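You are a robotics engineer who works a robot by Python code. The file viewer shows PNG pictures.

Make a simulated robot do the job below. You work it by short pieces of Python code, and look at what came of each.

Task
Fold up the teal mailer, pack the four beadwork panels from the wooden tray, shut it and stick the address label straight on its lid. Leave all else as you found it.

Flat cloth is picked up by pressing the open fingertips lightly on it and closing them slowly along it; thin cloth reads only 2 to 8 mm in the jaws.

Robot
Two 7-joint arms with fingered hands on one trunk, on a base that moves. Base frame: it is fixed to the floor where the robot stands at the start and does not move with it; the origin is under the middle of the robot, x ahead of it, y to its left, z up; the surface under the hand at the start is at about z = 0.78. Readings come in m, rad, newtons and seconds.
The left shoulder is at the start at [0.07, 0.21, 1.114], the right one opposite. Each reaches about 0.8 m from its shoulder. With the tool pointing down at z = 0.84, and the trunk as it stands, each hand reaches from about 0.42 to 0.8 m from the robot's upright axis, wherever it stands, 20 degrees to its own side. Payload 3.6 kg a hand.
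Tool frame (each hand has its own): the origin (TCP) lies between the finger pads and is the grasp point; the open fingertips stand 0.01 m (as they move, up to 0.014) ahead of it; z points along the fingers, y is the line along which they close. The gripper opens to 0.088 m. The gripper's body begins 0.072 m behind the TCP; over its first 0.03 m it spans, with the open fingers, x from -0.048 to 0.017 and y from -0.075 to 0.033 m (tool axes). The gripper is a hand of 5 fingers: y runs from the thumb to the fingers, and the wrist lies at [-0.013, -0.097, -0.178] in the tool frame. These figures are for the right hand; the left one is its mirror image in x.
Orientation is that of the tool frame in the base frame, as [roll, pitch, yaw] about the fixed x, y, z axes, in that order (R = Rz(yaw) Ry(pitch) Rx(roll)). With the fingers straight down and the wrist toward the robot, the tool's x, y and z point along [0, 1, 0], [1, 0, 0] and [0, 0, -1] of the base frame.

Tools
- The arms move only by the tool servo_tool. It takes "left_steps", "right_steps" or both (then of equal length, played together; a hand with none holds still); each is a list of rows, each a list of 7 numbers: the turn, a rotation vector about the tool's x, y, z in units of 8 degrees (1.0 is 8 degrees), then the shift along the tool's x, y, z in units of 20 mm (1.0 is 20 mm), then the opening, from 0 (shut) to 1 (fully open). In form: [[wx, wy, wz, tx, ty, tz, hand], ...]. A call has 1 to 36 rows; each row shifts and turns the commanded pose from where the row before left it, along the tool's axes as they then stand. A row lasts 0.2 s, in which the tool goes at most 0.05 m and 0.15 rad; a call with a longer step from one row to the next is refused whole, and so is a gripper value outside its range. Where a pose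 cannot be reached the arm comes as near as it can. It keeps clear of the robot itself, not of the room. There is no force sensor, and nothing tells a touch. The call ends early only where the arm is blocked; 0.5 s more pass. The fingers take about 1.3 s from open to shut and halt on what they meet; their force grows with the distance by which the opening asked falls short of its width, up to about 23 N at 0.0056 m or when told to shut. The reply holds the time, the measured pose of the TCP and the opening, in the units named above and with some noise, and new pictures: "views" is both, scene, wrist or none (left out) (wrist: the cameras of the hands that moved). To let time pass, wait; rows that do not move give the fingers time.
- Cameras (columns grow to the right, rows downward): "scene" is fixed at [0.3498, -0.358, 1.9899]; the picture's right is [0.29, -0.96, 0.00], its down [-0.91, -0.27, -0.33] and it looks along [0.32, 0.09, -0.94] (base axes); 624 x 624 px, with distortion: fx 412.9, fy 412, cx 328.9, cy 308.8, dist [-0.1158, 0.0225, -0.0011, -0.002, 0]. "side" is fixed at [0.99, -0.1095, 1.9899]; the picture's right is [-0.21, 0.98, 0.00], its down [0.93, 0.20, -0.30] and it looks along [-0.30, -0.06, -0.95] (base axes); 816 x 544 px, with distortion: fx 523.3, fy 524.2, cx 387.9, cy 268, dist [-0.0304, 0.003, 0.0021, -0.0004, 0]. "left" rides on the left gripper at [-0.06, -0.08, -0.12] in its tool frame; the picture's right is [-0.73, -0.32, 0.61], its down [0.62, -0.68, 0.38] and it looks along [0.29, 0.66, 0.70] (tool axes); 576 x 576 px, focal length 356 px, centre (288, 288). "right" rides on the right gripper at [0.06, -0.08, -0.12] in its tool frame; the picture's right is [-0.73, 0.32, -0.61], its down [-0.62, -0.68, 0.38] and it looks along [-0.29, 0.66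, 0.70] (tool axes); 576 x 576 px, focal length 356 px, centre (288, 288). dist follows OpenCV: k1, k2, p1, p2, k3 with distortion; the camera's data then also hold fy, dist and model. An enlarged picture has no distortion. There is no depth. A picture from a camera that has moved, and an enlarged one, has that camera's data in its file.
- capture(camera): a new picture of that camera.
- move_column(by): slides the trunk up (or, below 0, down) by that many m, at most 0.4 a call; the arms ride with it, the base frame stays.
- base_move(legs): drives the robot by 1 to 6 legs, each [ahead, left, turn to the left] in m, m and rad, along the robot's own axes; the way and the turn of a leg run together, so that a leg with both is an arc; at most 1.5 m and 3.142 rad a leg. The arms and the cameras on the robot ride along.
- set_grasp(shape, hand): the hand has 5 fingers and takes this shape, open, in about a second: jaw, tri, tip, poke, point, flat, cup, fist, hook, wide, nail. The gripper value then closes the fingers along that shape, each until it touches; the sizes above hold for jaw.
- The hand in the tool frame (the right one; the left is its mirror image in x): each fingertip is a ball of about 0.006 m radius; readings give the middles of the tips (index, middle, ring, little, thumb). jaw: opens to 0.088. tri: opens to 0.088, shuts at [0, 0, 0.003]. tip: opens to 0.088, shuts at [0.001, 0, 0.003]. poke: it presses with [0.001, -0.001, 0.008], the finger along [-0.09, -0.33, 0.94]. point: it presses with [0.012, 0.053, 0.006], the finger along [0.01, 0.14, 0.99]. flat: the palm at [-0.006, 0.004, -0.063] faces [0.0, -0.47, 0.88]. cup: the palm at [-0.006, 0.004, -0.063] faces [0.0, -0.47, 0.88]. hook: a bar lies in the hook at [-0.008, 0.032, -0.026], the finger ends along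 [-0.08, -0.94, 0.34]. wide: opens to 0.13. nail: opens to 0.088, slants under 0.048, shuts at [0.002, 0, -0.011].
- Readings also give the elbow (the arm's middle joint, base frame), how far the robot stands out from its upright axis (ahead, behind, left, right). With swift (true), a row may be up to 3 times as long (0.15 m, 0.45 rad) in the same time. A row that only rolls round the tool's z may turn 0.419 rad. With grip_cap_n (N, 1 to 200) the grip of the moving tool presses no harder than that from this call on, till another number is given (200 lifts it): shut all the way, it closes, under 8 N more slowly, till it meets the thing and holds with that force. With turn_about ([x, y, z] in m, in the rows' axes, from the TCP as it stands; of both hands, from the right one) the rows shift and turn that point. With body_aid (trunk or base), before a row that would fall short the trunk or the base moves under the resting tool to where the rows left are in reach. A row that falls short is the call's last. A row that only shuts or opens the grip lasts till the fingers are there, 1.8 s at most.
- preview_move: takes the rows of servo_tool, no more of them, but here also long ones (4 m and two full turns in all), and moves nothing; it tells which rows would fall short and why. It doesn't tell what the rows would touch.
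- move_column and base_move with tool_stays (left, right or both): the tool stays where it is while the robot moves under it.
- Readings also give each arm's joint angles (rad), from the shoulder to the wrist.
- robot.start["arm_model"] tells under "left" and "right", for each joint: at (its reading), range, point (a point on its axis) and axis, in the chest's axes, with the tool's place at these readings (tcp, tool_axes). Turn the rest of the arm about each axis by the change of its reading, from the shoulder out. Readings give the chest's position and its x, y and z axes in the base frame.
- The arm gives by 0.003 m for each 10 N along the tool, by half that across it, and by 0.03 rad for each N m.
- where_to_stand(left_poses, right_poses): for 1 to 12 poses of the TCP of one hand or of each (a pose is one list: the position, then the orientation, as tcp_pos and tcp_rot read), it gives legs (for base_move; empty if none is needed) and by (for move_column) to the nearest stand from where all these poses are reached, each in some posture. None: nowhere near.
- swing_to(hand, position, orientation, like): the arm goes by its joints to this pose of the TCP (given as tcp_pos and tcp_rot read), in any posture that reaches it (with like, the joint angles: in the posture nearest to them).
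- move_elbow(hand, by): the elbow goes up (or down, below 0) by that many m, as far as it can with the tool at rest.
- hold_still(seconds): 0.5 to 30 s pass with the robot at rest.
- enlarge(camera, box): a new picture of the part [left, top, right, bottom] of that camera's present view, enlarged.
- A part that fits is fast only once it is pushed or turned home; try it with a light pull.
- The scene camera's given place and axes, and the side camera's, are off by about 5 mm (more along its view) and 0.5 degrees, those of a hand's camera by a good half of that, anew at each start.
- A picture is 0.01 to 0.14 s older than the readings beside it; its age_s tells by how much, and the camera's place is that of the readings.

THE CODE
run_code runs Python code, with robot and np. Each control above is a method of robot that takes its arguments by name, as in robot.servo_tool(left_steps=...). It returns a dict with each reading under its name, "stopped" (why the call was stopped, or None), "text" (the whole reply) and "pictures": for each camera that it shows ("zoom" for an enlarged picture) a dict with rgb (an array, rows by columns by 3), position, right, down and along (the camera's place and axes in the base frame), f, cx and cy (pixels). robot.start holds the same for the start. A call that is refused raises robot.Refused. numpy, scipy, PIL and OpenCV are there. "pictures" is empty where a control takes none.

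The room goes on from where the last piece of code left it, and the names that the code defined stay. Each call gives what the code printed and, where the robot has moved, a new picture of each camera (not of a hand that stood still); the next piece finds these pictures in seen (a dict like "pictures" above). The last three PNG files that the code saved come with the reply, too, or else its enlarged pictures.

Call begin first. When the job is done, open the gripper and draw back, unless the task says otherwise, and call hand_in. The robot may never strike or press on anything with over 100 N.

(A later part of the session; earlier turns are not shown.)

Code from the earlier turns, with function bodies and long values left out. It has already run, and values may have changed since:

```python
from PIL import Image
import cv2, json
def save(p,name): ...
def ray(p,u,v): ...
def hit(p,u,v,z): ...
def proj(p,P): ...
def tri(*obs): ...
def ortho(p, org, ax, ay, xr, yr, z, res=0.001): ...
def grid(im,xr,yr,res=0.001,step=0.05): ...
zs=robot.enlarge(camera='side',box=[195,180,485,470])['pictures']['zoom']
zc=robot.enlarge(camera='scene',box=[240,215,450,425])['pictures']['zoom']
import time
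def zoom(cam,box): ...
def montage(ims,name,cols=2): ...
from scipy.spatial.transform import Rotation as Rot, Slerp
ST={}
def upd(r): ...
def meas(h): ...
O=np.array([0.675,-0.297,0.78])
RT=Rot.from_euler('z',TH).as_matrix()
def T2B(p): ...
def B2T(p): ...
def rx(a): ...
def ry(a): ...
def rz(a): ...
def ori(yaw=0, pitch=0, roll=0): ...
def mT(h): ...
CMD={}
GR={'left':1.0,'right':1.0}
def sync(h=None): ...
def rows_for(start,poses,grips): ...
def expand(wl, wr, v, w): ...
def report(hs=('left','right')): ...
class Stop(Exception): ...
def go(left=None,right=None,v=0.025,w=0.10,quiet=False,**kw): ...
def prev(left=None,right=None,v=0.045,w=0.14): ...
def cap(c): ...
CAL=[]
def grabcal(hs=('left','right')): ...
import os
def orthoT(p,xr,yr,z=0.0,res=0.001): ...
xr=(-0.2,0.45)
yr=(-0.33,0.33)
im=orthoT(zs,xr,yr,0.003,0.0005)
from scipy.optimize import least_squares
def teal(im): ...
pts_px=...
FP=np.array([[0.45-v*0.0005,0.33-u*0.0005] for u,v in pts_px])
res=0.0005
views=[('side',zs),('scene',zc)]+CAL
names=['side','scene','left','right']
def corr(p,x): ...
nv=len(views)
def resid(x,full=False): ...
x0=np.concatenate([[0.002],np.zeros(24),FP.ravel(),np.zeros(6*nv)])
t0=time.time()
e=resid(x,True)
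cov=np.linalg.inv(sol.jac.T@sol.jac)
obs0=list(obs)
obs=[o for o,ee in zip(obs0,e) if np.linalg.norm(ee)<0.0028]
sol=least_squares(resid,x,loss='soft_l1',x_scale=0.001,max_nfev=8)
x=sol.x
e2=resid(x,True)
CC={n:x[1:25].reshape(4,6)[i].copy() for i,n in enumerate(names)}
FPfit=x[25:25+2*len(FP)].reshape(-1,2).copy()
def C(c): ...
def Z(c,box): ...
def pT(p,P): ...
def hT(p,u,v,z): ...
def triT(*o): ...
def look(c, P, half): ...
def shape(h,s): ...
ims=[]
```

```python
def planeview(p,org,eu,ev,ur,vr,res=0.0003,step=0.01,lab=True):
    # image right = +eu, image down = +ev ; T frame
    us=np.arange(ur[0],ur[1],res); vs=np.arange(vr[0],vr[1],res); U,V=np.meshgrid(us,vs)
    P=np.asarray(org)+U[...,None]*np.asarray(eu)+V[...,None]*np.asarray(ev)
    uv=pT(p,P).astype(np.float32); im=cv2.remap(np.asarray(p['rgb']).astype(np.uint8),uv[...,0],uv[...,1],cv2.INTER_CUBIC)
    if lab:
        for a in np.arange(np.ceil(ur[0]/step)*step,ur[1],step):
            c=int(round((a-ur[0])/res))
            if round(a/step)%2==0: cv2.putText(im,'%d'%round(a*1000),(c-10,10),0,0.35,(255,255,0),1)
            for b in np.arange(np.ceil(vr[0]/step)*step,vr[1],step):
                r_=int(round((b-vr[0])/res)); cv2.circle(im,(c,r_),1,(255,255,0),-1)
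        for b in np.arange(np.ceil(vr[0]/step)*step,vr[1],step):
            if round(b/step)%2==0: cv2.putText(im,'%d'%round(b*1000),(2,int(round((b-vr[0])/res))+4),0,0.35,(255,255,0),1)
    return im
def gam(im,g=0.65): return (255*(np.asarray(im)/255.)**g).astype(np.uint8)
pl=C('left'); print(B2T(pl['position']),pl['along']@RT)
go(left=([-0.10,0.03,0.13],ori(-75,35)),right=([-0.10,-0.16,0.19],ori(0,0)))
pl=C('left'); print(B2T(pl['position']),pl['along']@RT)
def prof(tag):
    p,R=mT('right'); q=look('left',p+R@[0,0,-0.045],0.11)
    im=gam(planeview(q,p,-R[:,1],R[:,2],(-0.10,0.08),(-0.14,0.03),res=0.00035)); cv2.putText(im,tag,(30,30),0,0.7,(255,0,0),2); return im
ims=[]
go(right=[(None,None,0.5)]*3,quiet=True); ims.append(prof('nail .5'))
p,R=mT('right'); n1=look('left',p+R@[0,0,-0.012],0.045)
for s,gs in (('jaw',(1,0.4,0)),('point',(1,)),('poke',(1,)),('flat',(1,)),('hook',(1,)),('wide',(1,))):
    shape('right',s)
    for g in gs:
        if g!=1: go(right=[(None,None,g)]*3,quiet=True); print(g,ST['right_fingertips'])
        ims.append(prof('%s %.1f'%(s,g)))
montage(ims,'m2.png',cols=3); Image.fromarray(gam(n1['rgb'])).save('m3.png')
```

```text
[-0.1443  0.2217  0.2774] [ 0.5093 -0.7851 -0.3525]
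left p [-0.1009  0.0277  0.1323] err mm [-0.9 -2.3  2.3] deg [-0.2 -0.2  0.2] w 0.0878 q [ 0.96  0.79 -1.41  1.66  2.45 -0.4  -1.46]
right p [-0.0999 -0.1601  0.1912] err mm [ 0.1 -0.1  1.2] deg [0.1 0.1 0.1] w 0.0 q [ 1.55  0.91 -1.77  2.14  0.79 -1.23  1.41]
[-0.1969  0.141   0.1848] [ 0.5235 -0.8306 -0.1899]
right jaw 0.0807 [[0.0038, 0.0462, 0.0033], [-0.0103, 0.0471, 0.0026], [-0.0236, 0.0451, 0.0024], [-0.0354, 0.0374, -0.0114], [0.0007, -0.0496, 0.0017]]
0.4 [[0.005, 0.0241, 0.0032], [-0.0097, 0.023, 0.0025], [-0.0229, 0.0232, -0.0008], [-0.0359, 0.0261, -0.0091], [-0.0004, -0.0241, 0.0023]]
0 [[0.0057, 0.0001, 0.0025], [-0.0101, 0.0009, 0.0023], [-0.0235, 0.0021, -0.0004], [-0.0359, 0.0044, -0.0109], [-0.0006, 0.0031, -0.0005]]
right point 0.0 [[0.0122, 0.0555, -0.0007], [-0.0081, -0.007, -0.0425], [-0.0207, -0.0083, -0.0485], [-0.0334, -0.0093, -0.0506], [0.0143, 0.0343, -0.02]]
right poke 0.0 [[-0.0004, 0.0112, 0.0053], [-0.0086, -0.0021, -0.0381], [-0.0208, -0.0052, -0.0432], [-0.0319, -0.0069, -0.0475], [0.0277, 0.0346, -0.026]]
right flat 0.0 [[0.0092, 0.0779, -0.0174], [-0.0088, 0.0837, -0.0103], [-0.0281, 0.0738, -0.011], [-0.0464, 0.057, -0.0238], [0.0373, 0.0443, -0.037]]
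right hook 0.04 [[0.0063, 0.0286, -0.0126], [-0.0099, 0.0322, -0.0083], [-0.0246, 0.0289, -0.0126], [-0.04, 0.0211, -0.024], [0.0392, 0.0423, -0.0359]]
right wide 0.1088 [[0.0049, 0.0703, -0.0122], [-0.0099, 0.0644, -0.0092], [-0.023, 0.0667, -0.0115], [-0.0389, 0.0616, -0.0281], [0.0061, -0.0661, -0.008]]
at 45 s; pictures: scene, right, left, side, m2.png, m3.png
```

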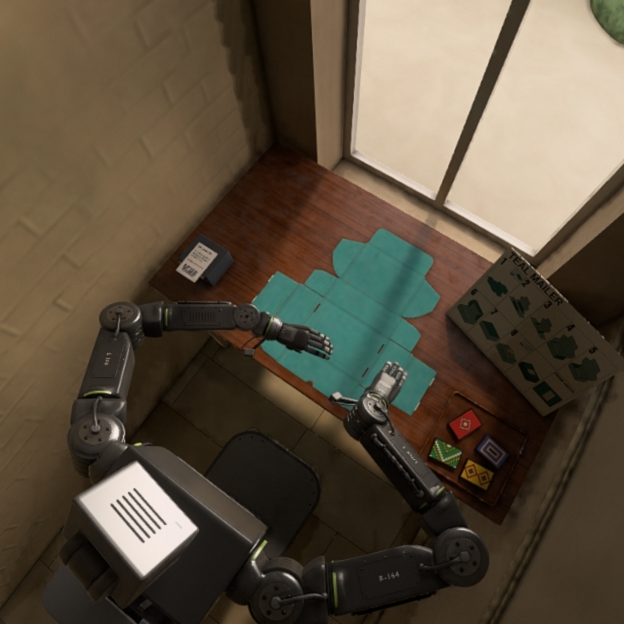

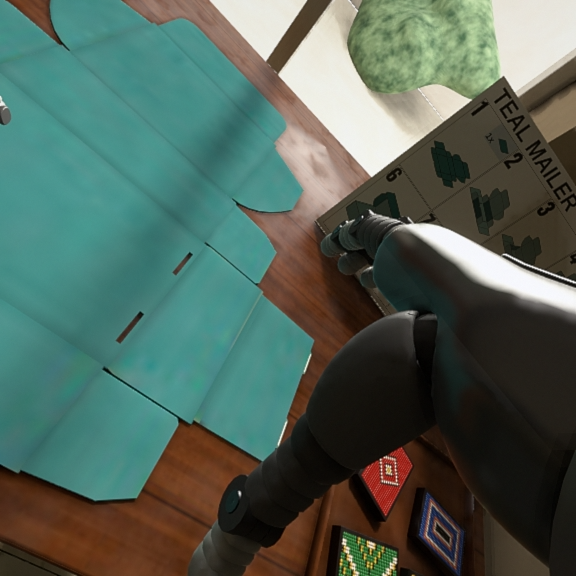

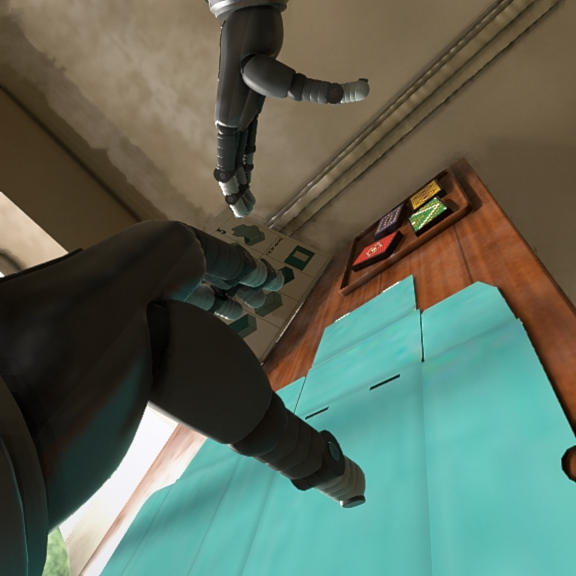

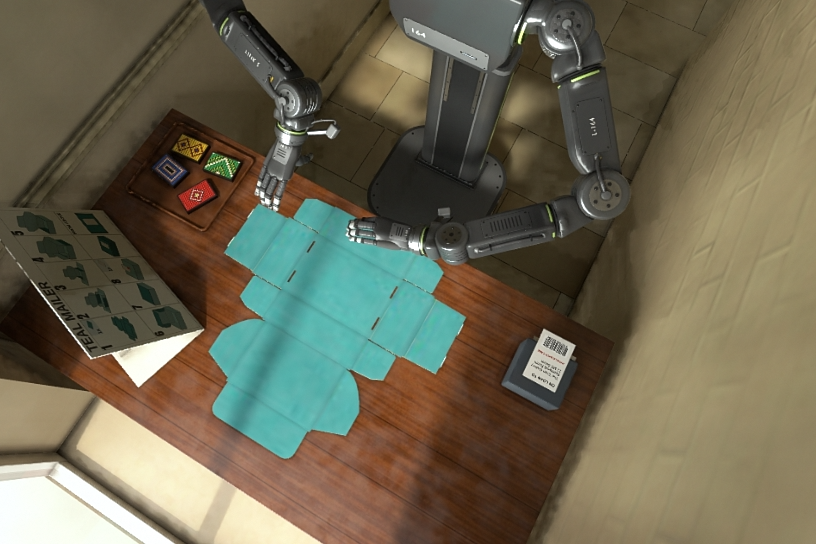

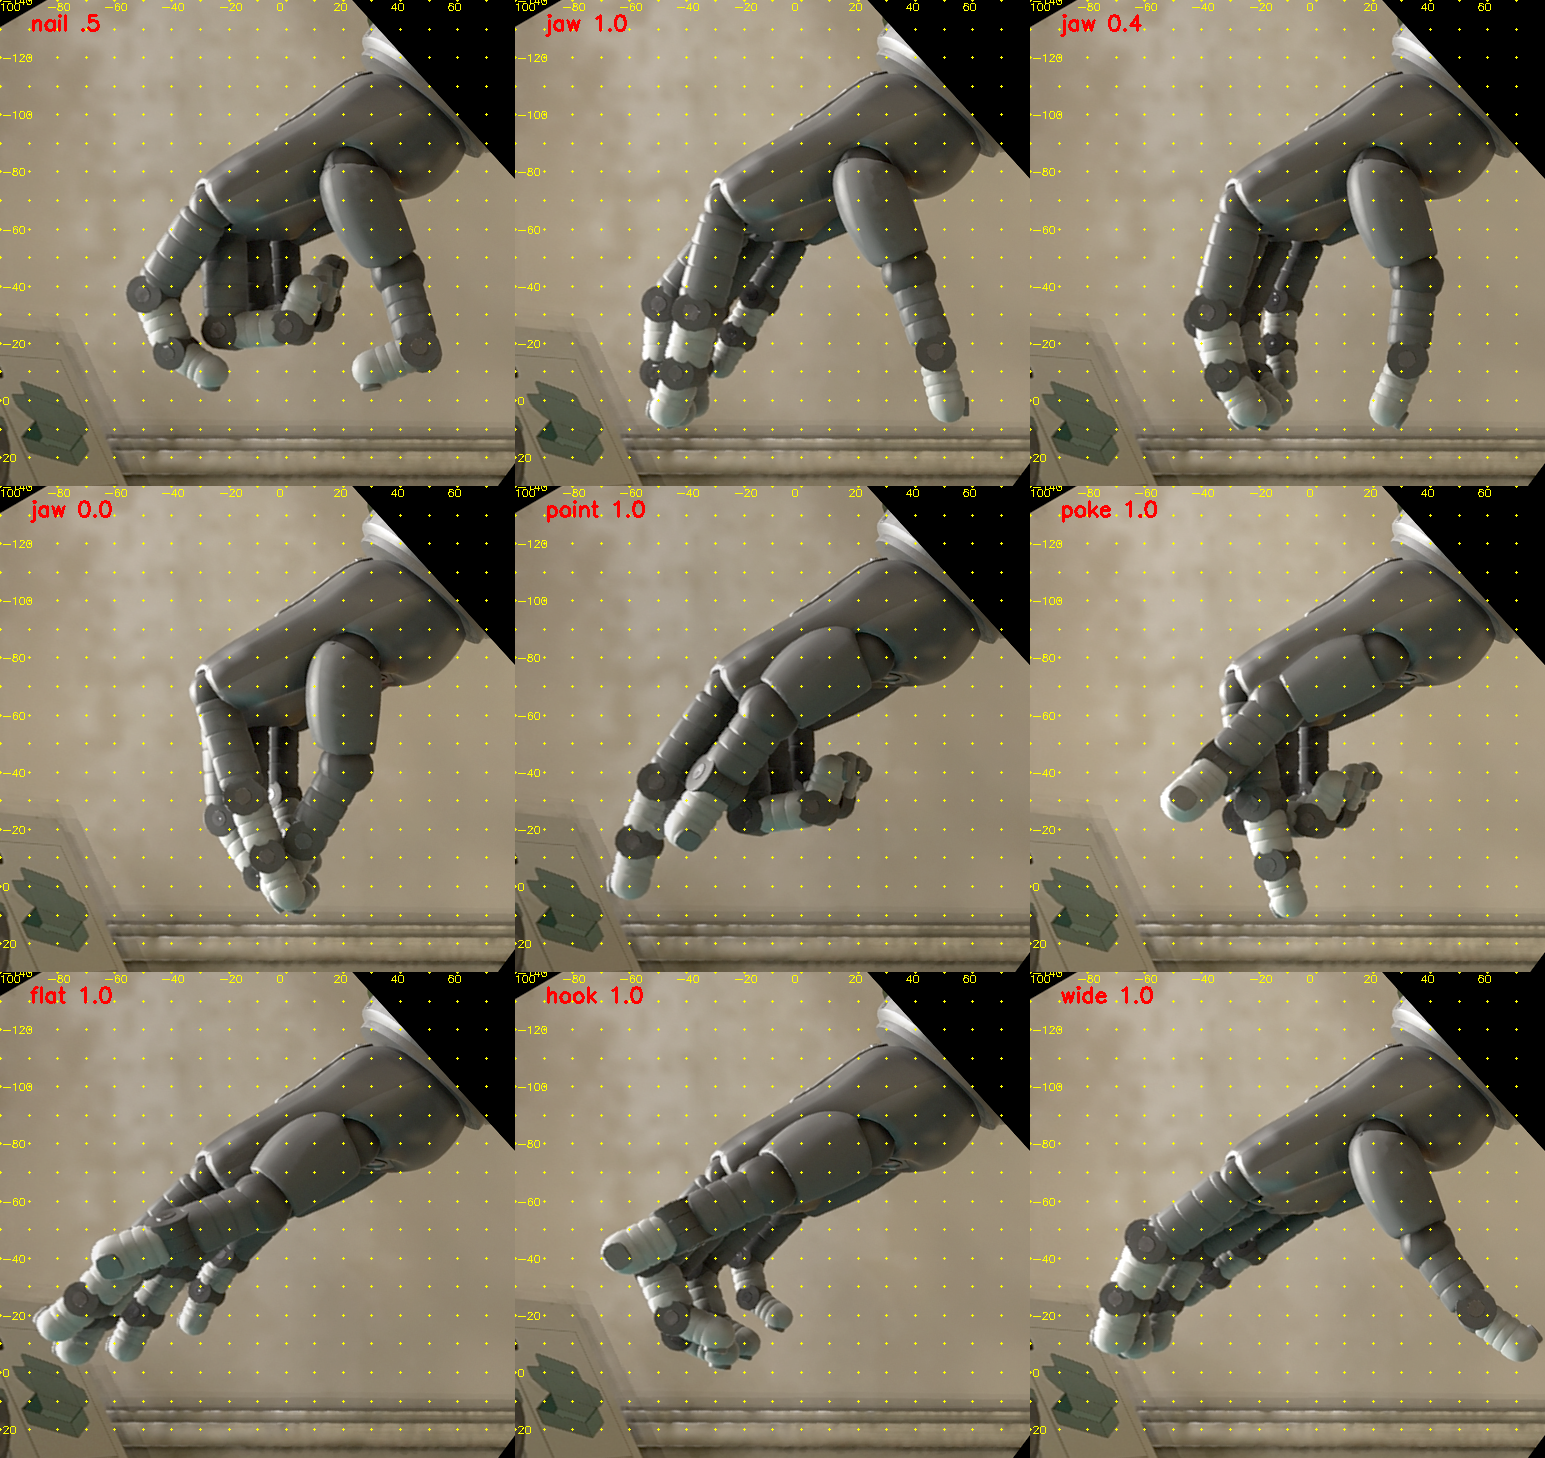

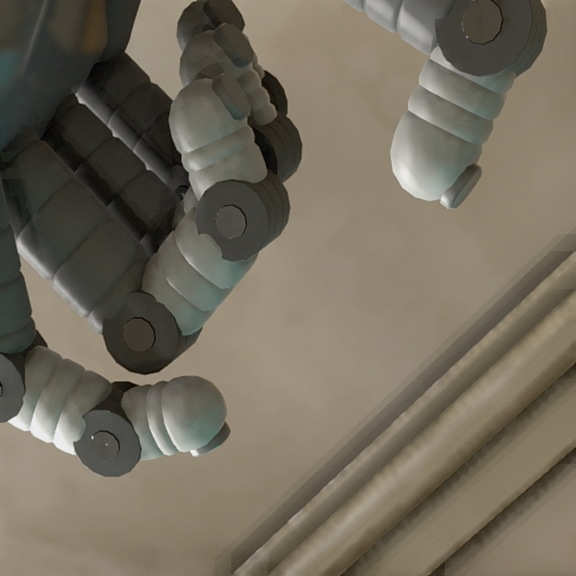

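```python
def tips(h):
    p,R=mT(h); return p+np.array(ST[h+'_fingertips'])@R.T
shape('right','nail')
go(left=[([-0.05,0.07,0.13],ori(-55,0),0.5),([0.0,0.05,0.03],ori(-55,0),0.5)],right=[([-0.10,-0.20,0.15],ori(30,0),0.5)])
for z in (0.018,0.016,0.014,0.012,0.011,0.010,0.009,0.008,0.007):
    go(left=[([0.0,0.05,z],),None],quiet=True); p,R=mT('left'); t=tips('left')
    print(z,p,np.round(t[:,2]*1000,1),np.round(np.array(ST['left_fingertips'])[:,2]*1000,1),ST['left_gripper_width'],ST['chest position'][2])
```

```text
right nail 0.0772 [[0.0013, 0.0505, 0.002], [-0.0081, -0.0013, -0.0373], [-0.0219, -0.0053, -0.0404], [-0.0306, -0.007, -0.0464], [0.0008, -0.0513, 0.0016]]
left p [0.0003 0.0478 0.0314] err mm [ 0.3 -2.2  1.4] deg [-0.2  0.  -0.3] w 0.0434 q [ 1.47  0.3  -2.23  1.13  2.19 -0.29 -0.52]
right p [-0.1002 -0.2013  0.1513] err mm [-0.2 -1.3  1.3] deg [ 0.1 -0.2 -0.1] w 0.0443 q [ 1.58  1.09 -1.92  2.02  1.01 -0.7   0.67]
0.018 [0.0002 0.0486 0.0211] [18.2 17.8 20.  31.6 19.8] [  2.9   3.3   1.1 -10.5   1.3] 0.0435 1.2119
0.016 [-0.0003  0.0483  0.0194] [16.5 16.1 18.3 29.9 18.1] [  2.9   3.3   1.1 -10.5   1.3] 0.0435 1.2119
0.014 [0.0006 0.0476 0.0178] [14.9 14.5 16.7 28.3 16.5] [  2.9   3.3   1.1 -10.5   1.3] 0.0435 1.2119
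0.012 [0.0005 0.0484 0.0149] [12.  11.6 13.8 25.4 13.6] [  2.9   3.3   1.1 -10.5   1.3] 0.0435 1.2119
0.011 [-0.0005  0.049   0.014 ] [11.1 10.7 12.9 24.5 12.7] [  2.9   3.3   1.1 -10.5   1.3] 0.0435 1.2119
0.01 [0.001  0.0479 0.0133] [10.4 10.  12.2 23.8 12. ] [  2.9   3.3   1.1 -10.5   1.3] 0.0435 1.2119
0.009 [0.0009 0.0481 0.0131] [10.2  9.8 12.  23.6 11.8] [  2.9   3.3   1.1 -10.5   1.3] 0.0437 1.2119
0.008 [0.0011 0.0482 0.013 ] [10.2  9.8 12.  23.5 11.6] [  2.9   3.3   1.1 -10.5   1.3] 0.044 1.2114
0.007 [0.0012 0.0481 0.0128] [10.   9.6 11.8 23.3 11.4] [  2.9   3.3   1.1 -10.5   1.3] 0.0439 1.2114
at 55 s; pictures: scene, right, left, side
```

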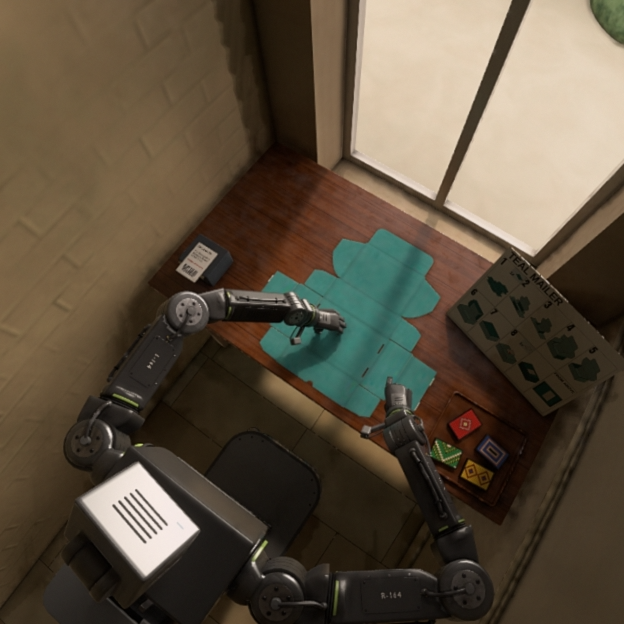

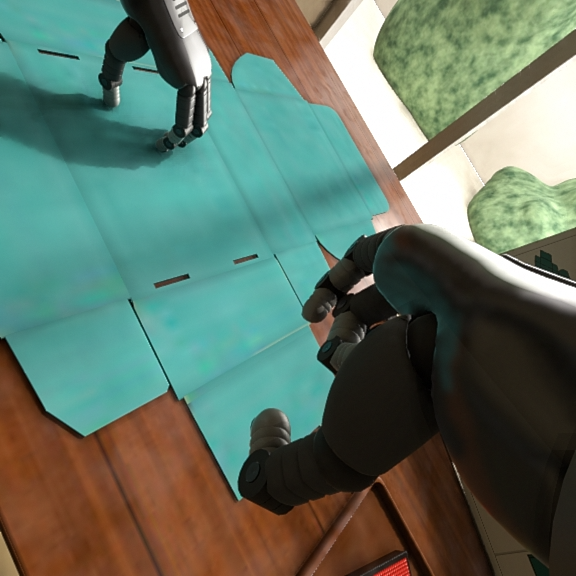

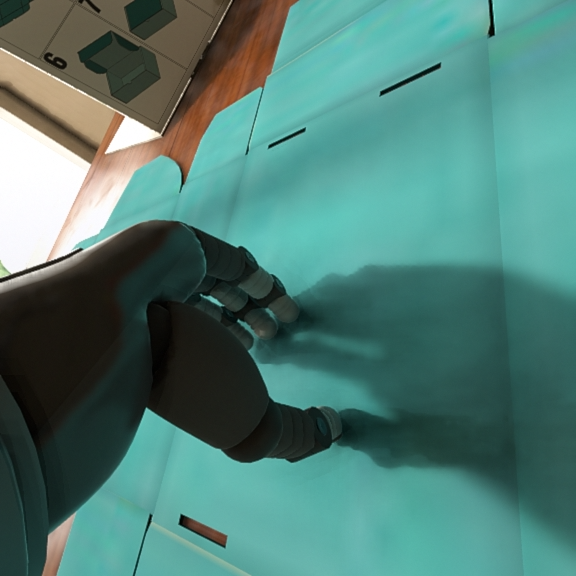

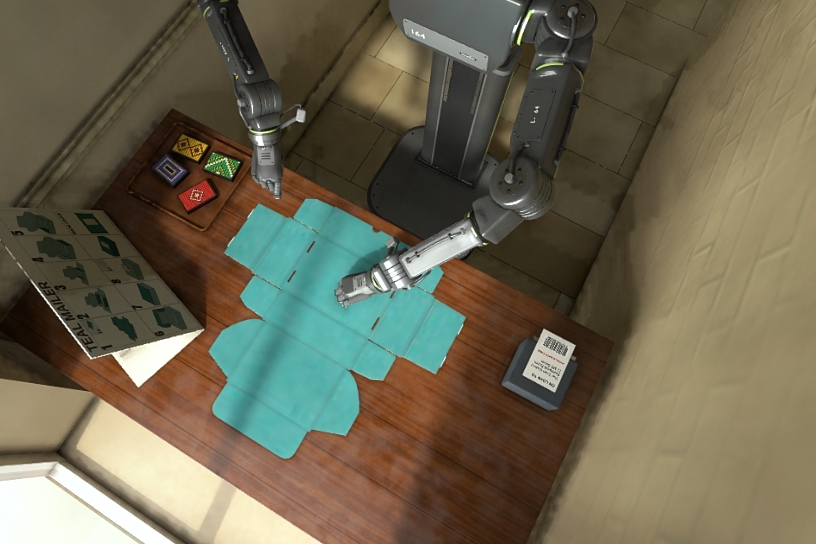

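```python
def at(pt,P,R,g=None): return (np.asarray(P,float)-R@np.asarray(pt,float),R,g)
THN=np.array([0.001,-0.0283,-0.0105])
Rn=ori(0,8)
go(right=[at(THN,[-0.178,-0.06,0.10],Rn,0.5),at(THN,[-0.178,-0.06,0.02],Rn,0.5)])
for z in (0.012,0.010,0.008,0.007,0.006,0.005):
    go(right=[at(THN,[-0.178,-0.06,z],Rn),None],quiet=True); t=tips('right'); print(z,t[4],t[0])
q=look('right',tips('right')[4],0.035); Image.fromarray(gam(q['rgb'])).save('n1.png')
```

```text
right p [-0.1487 -0.0613  0.0143] err mm [-0.2 -0.3  0.8] deg [-0.1  0.   0.2] w 0.0443 q [ 1.26  0.46 -2.12  1.93  0.19 -1.31  2.02]
0.012 [-0.1785 -0.0623  0.0142] [-0.1223 -0.0621  0.0211]
0.01 [-0.1776 -0.0619  0.0114] [-0.1214 -0.0617  0.0183]
0.008 [-0.1781 -0.0613  0.0095] [-0.1219 -0.061   0.0164]
0.007 [-0.1785 -0.062   0.0083] [-0.1223 -0.0617  0.0152]
0.006 [-0.1795 -0.0622  0.008 ] [-0.1233 -0.0619  0.0149]
0.005 [-0.1793 -0.0611  0.0059] [-0.1231 -0.0608  0.0127]
at 64 s; pictures: scene, right, side, n1.png
```

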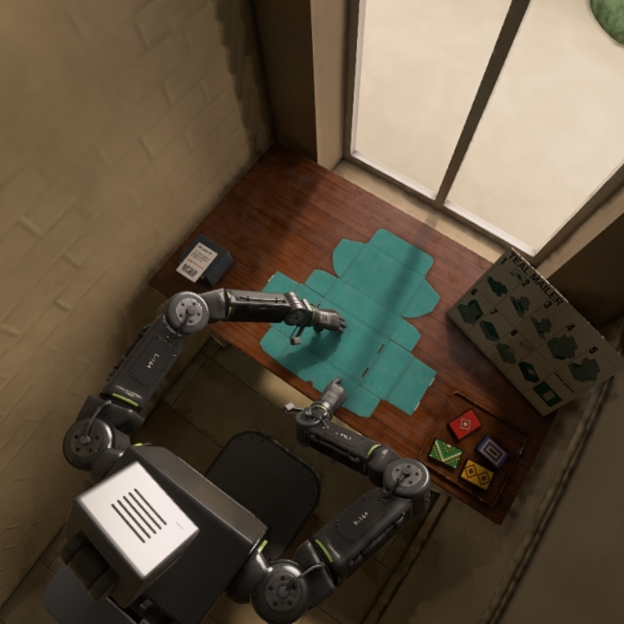

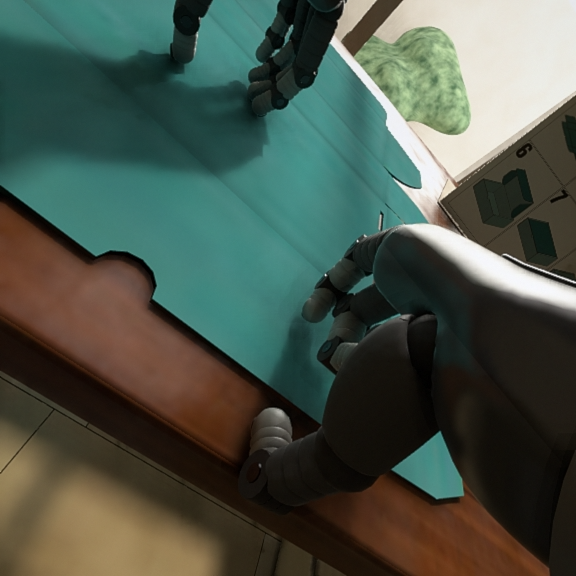

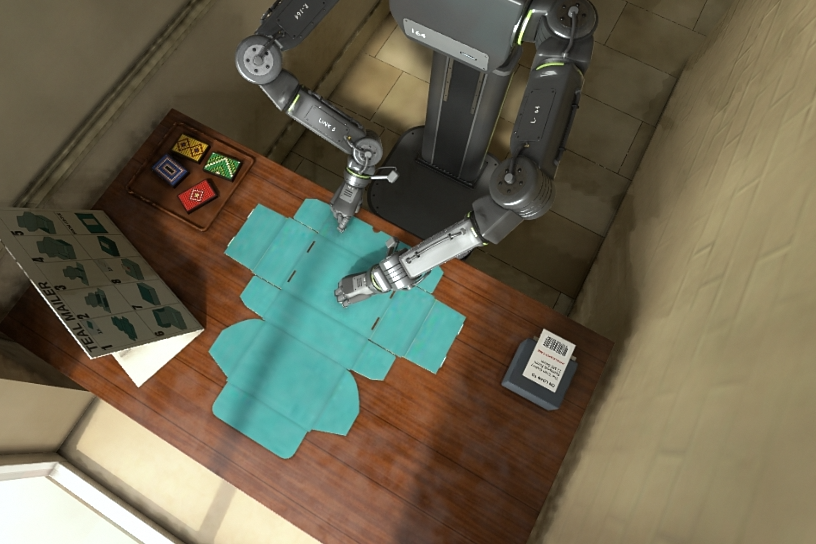

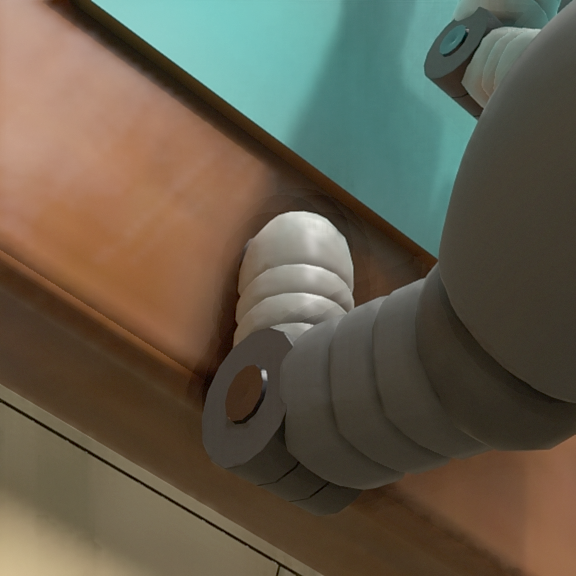

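```python
r=robot.capture(camera='right'); print(list(r.keys()))
for z in (0.005,0.004,0.003,0.002):
    go(right=[at(THN,[-0.178,-0.06,z],Rn),None],quiet=True); t=tips('right'); p,R=mT('right'); print(z,p-CMD['right'][0],t[4],ST['right_fingertips'][4],ST['right_gripper_width'])
```

```text
['stopped', 'text', 'taken', 'pictures']
0.005 [-0.0011  0.0003  0.0002] [-0.1793 -0.061   0.0058] [-0.0002, -0.0285, -0.0111] 0.0443
0.004 [-0.0011  0.0001  0.0011] [-0.1794 -0.0611  0.0057] [-0.0002, -0.0285, -0.0111] 0.0443
0.003 [-0.0013  0.0002  0.0019] [-0.1796 -0.061   0.0066] [-0.0001, -0.0284, -0.0121] 0.0443
0.002 [-0.0011  0.0001  0.0028] [-0.1794 -0.061   0.0065] [-0.0001, -0.0284, -0.0121] 0.0443
at 67 s; pictures: scene, side
```

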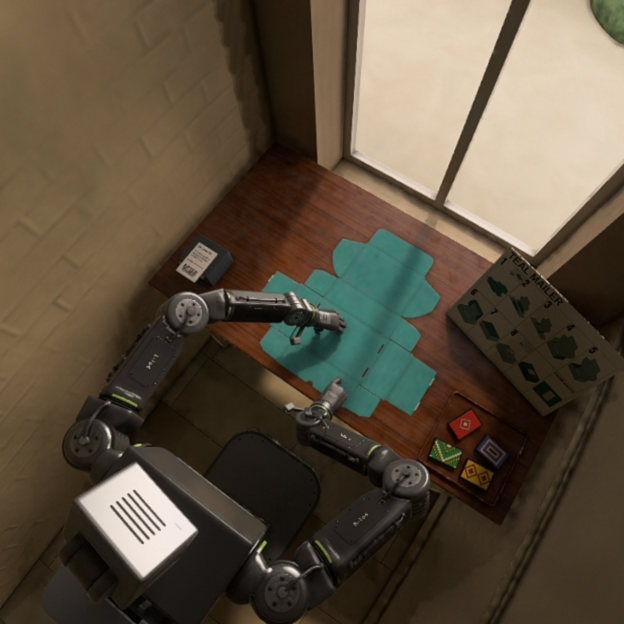

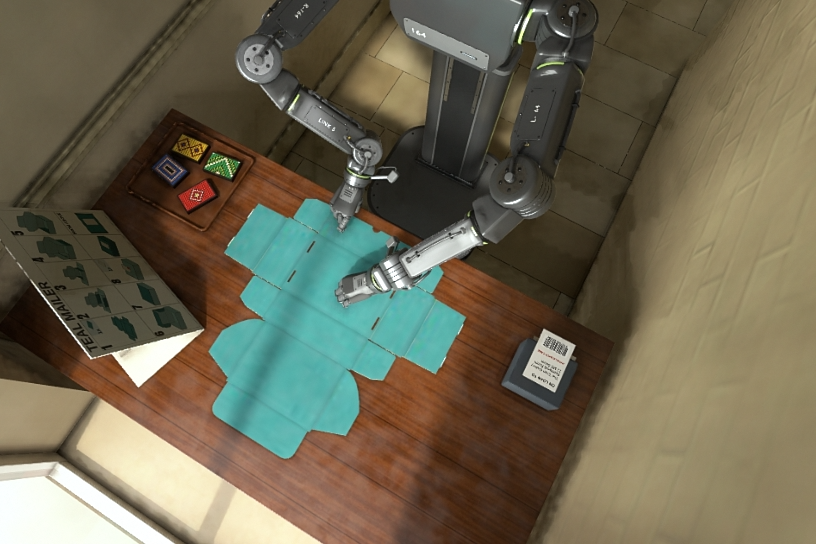

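```python
ims=[]
for x in (-0.178,-0.172,-0.168,-0.165,-0.162,-0.159):
    go(right=[at(THN,[x,-0.06,0.0042],Rn),None],quiet=True,v=0.003); t=tips('right'); p,R=mT('right'); print(x,p-CMD['right'][0],t[4],ST['right_fingertips'][4],ST['right_gripper_width'],mT('left')[0])
    ims.append(gam(look('right',t[4],0.03)['rgb']))
montage(ims,'n2.png',cols=3)
```

```text
-0.178 [0.0008 0.     0.0018] [-0.1776 -0.0606  0.0068] [0.0005, -0.0286, -0.0114] 0.0448 [0.0006 0.0491 0.0133]
-0.172 [-0.001  -0.0011 -0.0004] [-0.174  -0.0605  0.0038] [0.0017, -0.0293, -0.0106] 0.0437 [0.0004 0.0489 0.0134]
-0.168 [-0.0012 -0.0002  0.0016] [-0.1689 -0.0615  0.0073] [-0.0003, -0.0278, -0.012] 0.0435 [0.0005 0.0491 0.0133]
-0.165 [-0.002  -0.      0.0021] [-0.1679 -0.0611  0.0079] [0.0, -0.029, -0.0122] 0.0445 [0.0003 0.0492 0.0135]
-0.162 [-0.0018  0.      0.0018] [-0.1646 -0.0594  0.0068] [0.0017, -0.029, -0.0114] 0.0446 [0.0006 0.049  0.0134]
-0.159 [-0.0013 -0.0001  0.0011] [-0.1604 -0.0617  0.0066] [-0.0005, -0.0282, -0.0118] 0.0441 [0.0006 0.0494 0.0134]
at 73 s; pictures: scene, right, side, n2.png
```

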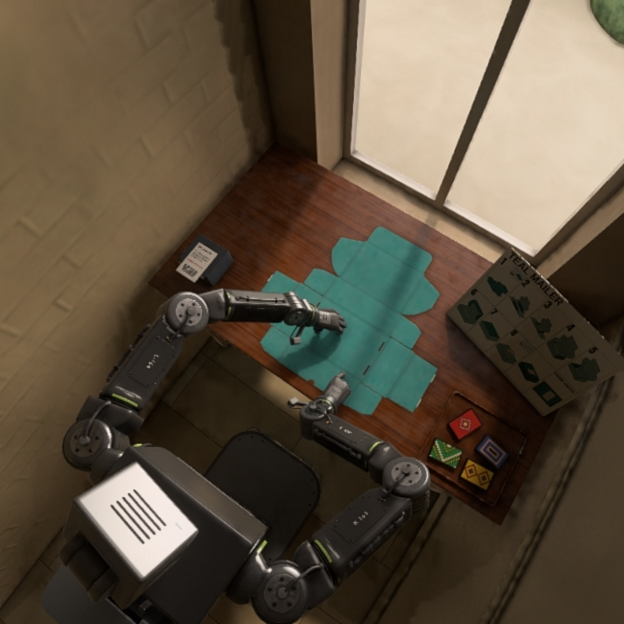

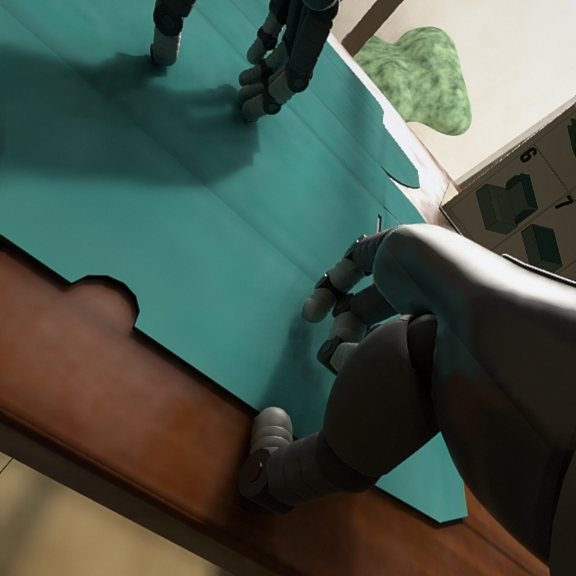

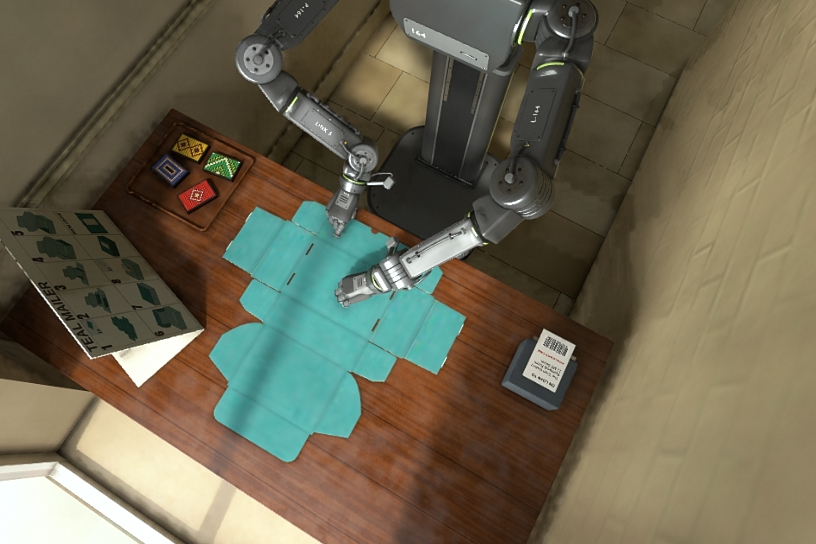

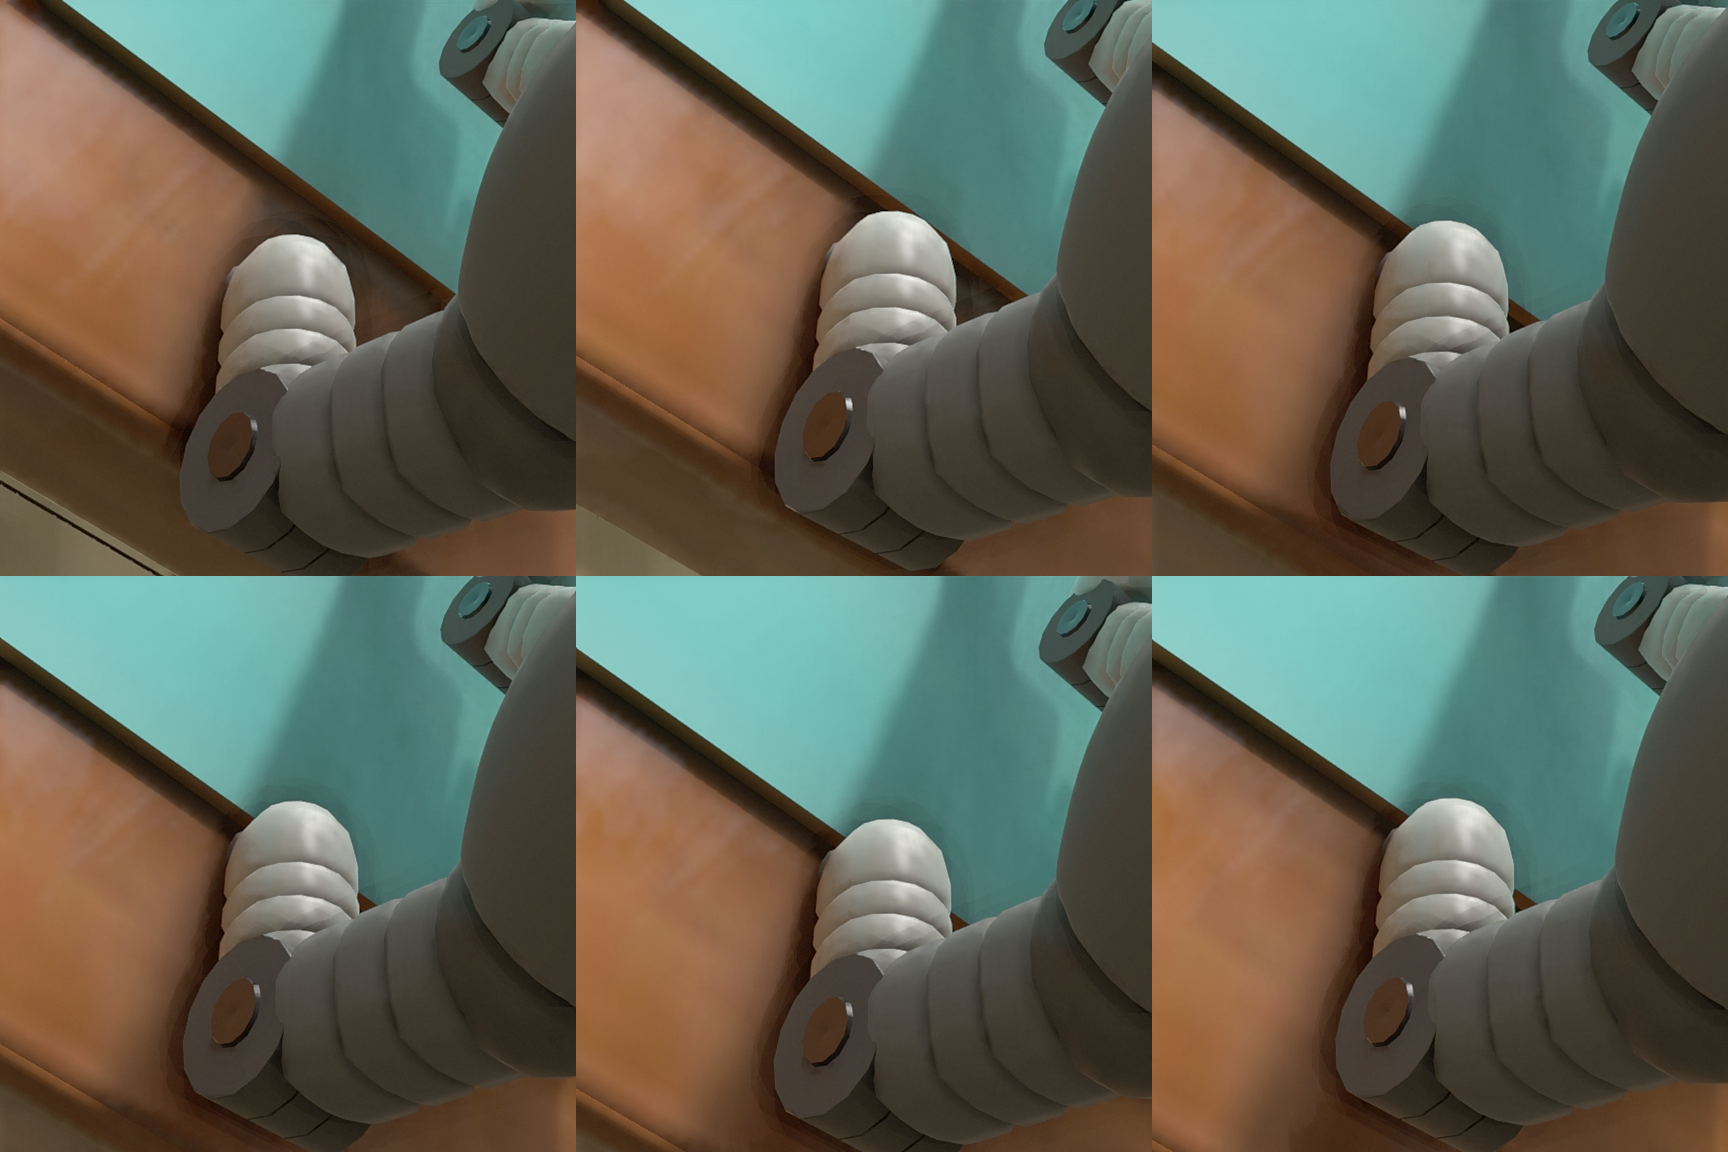

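```python
ims=[]
for x,z in ((-0.158,0.008),(-0.157,0.013),(-0.155,0.020)):
    go(right=[at(THN,[x,-0.06,z],Rn),None],quiet=True,v=0.002); t=tips('right'); p,R=mT('right'); print(x,p-CMD['right'][0],t[4],ST['right_fingertips'][4],ST['right_gripper_width'],mT('left')[0])
    ims.append(gam(look('right',t[4],0.03)['rgb']))
montage(ims,'n3.png',cols=3)
```

```text
-0.158 [-0.001  -0.0013 -0.0001] [-0.1591 -0.063   0.0091] [-0.0005, -0.0282, -0.0118] 0.0441 [0.0007 0.0492 0.012 ]
-0.157 [ 0.0023 -0.002   0.0013] [-0.1548 -0.0636  0.0156] [-0.0005, -0.0282, -0.0118] 0.0441 [0.0004 0.0492 0.0124]
-0.155 [ 0.0007 -0.0005  0.0016] [-0.1544 -0.0621  0.0229] [-0.0005, -0.0282, -0.0118] 0.0441 [0.0008 0.0488 0.0121]
at 77 s; pictures: scene, right, side, n3.png
```

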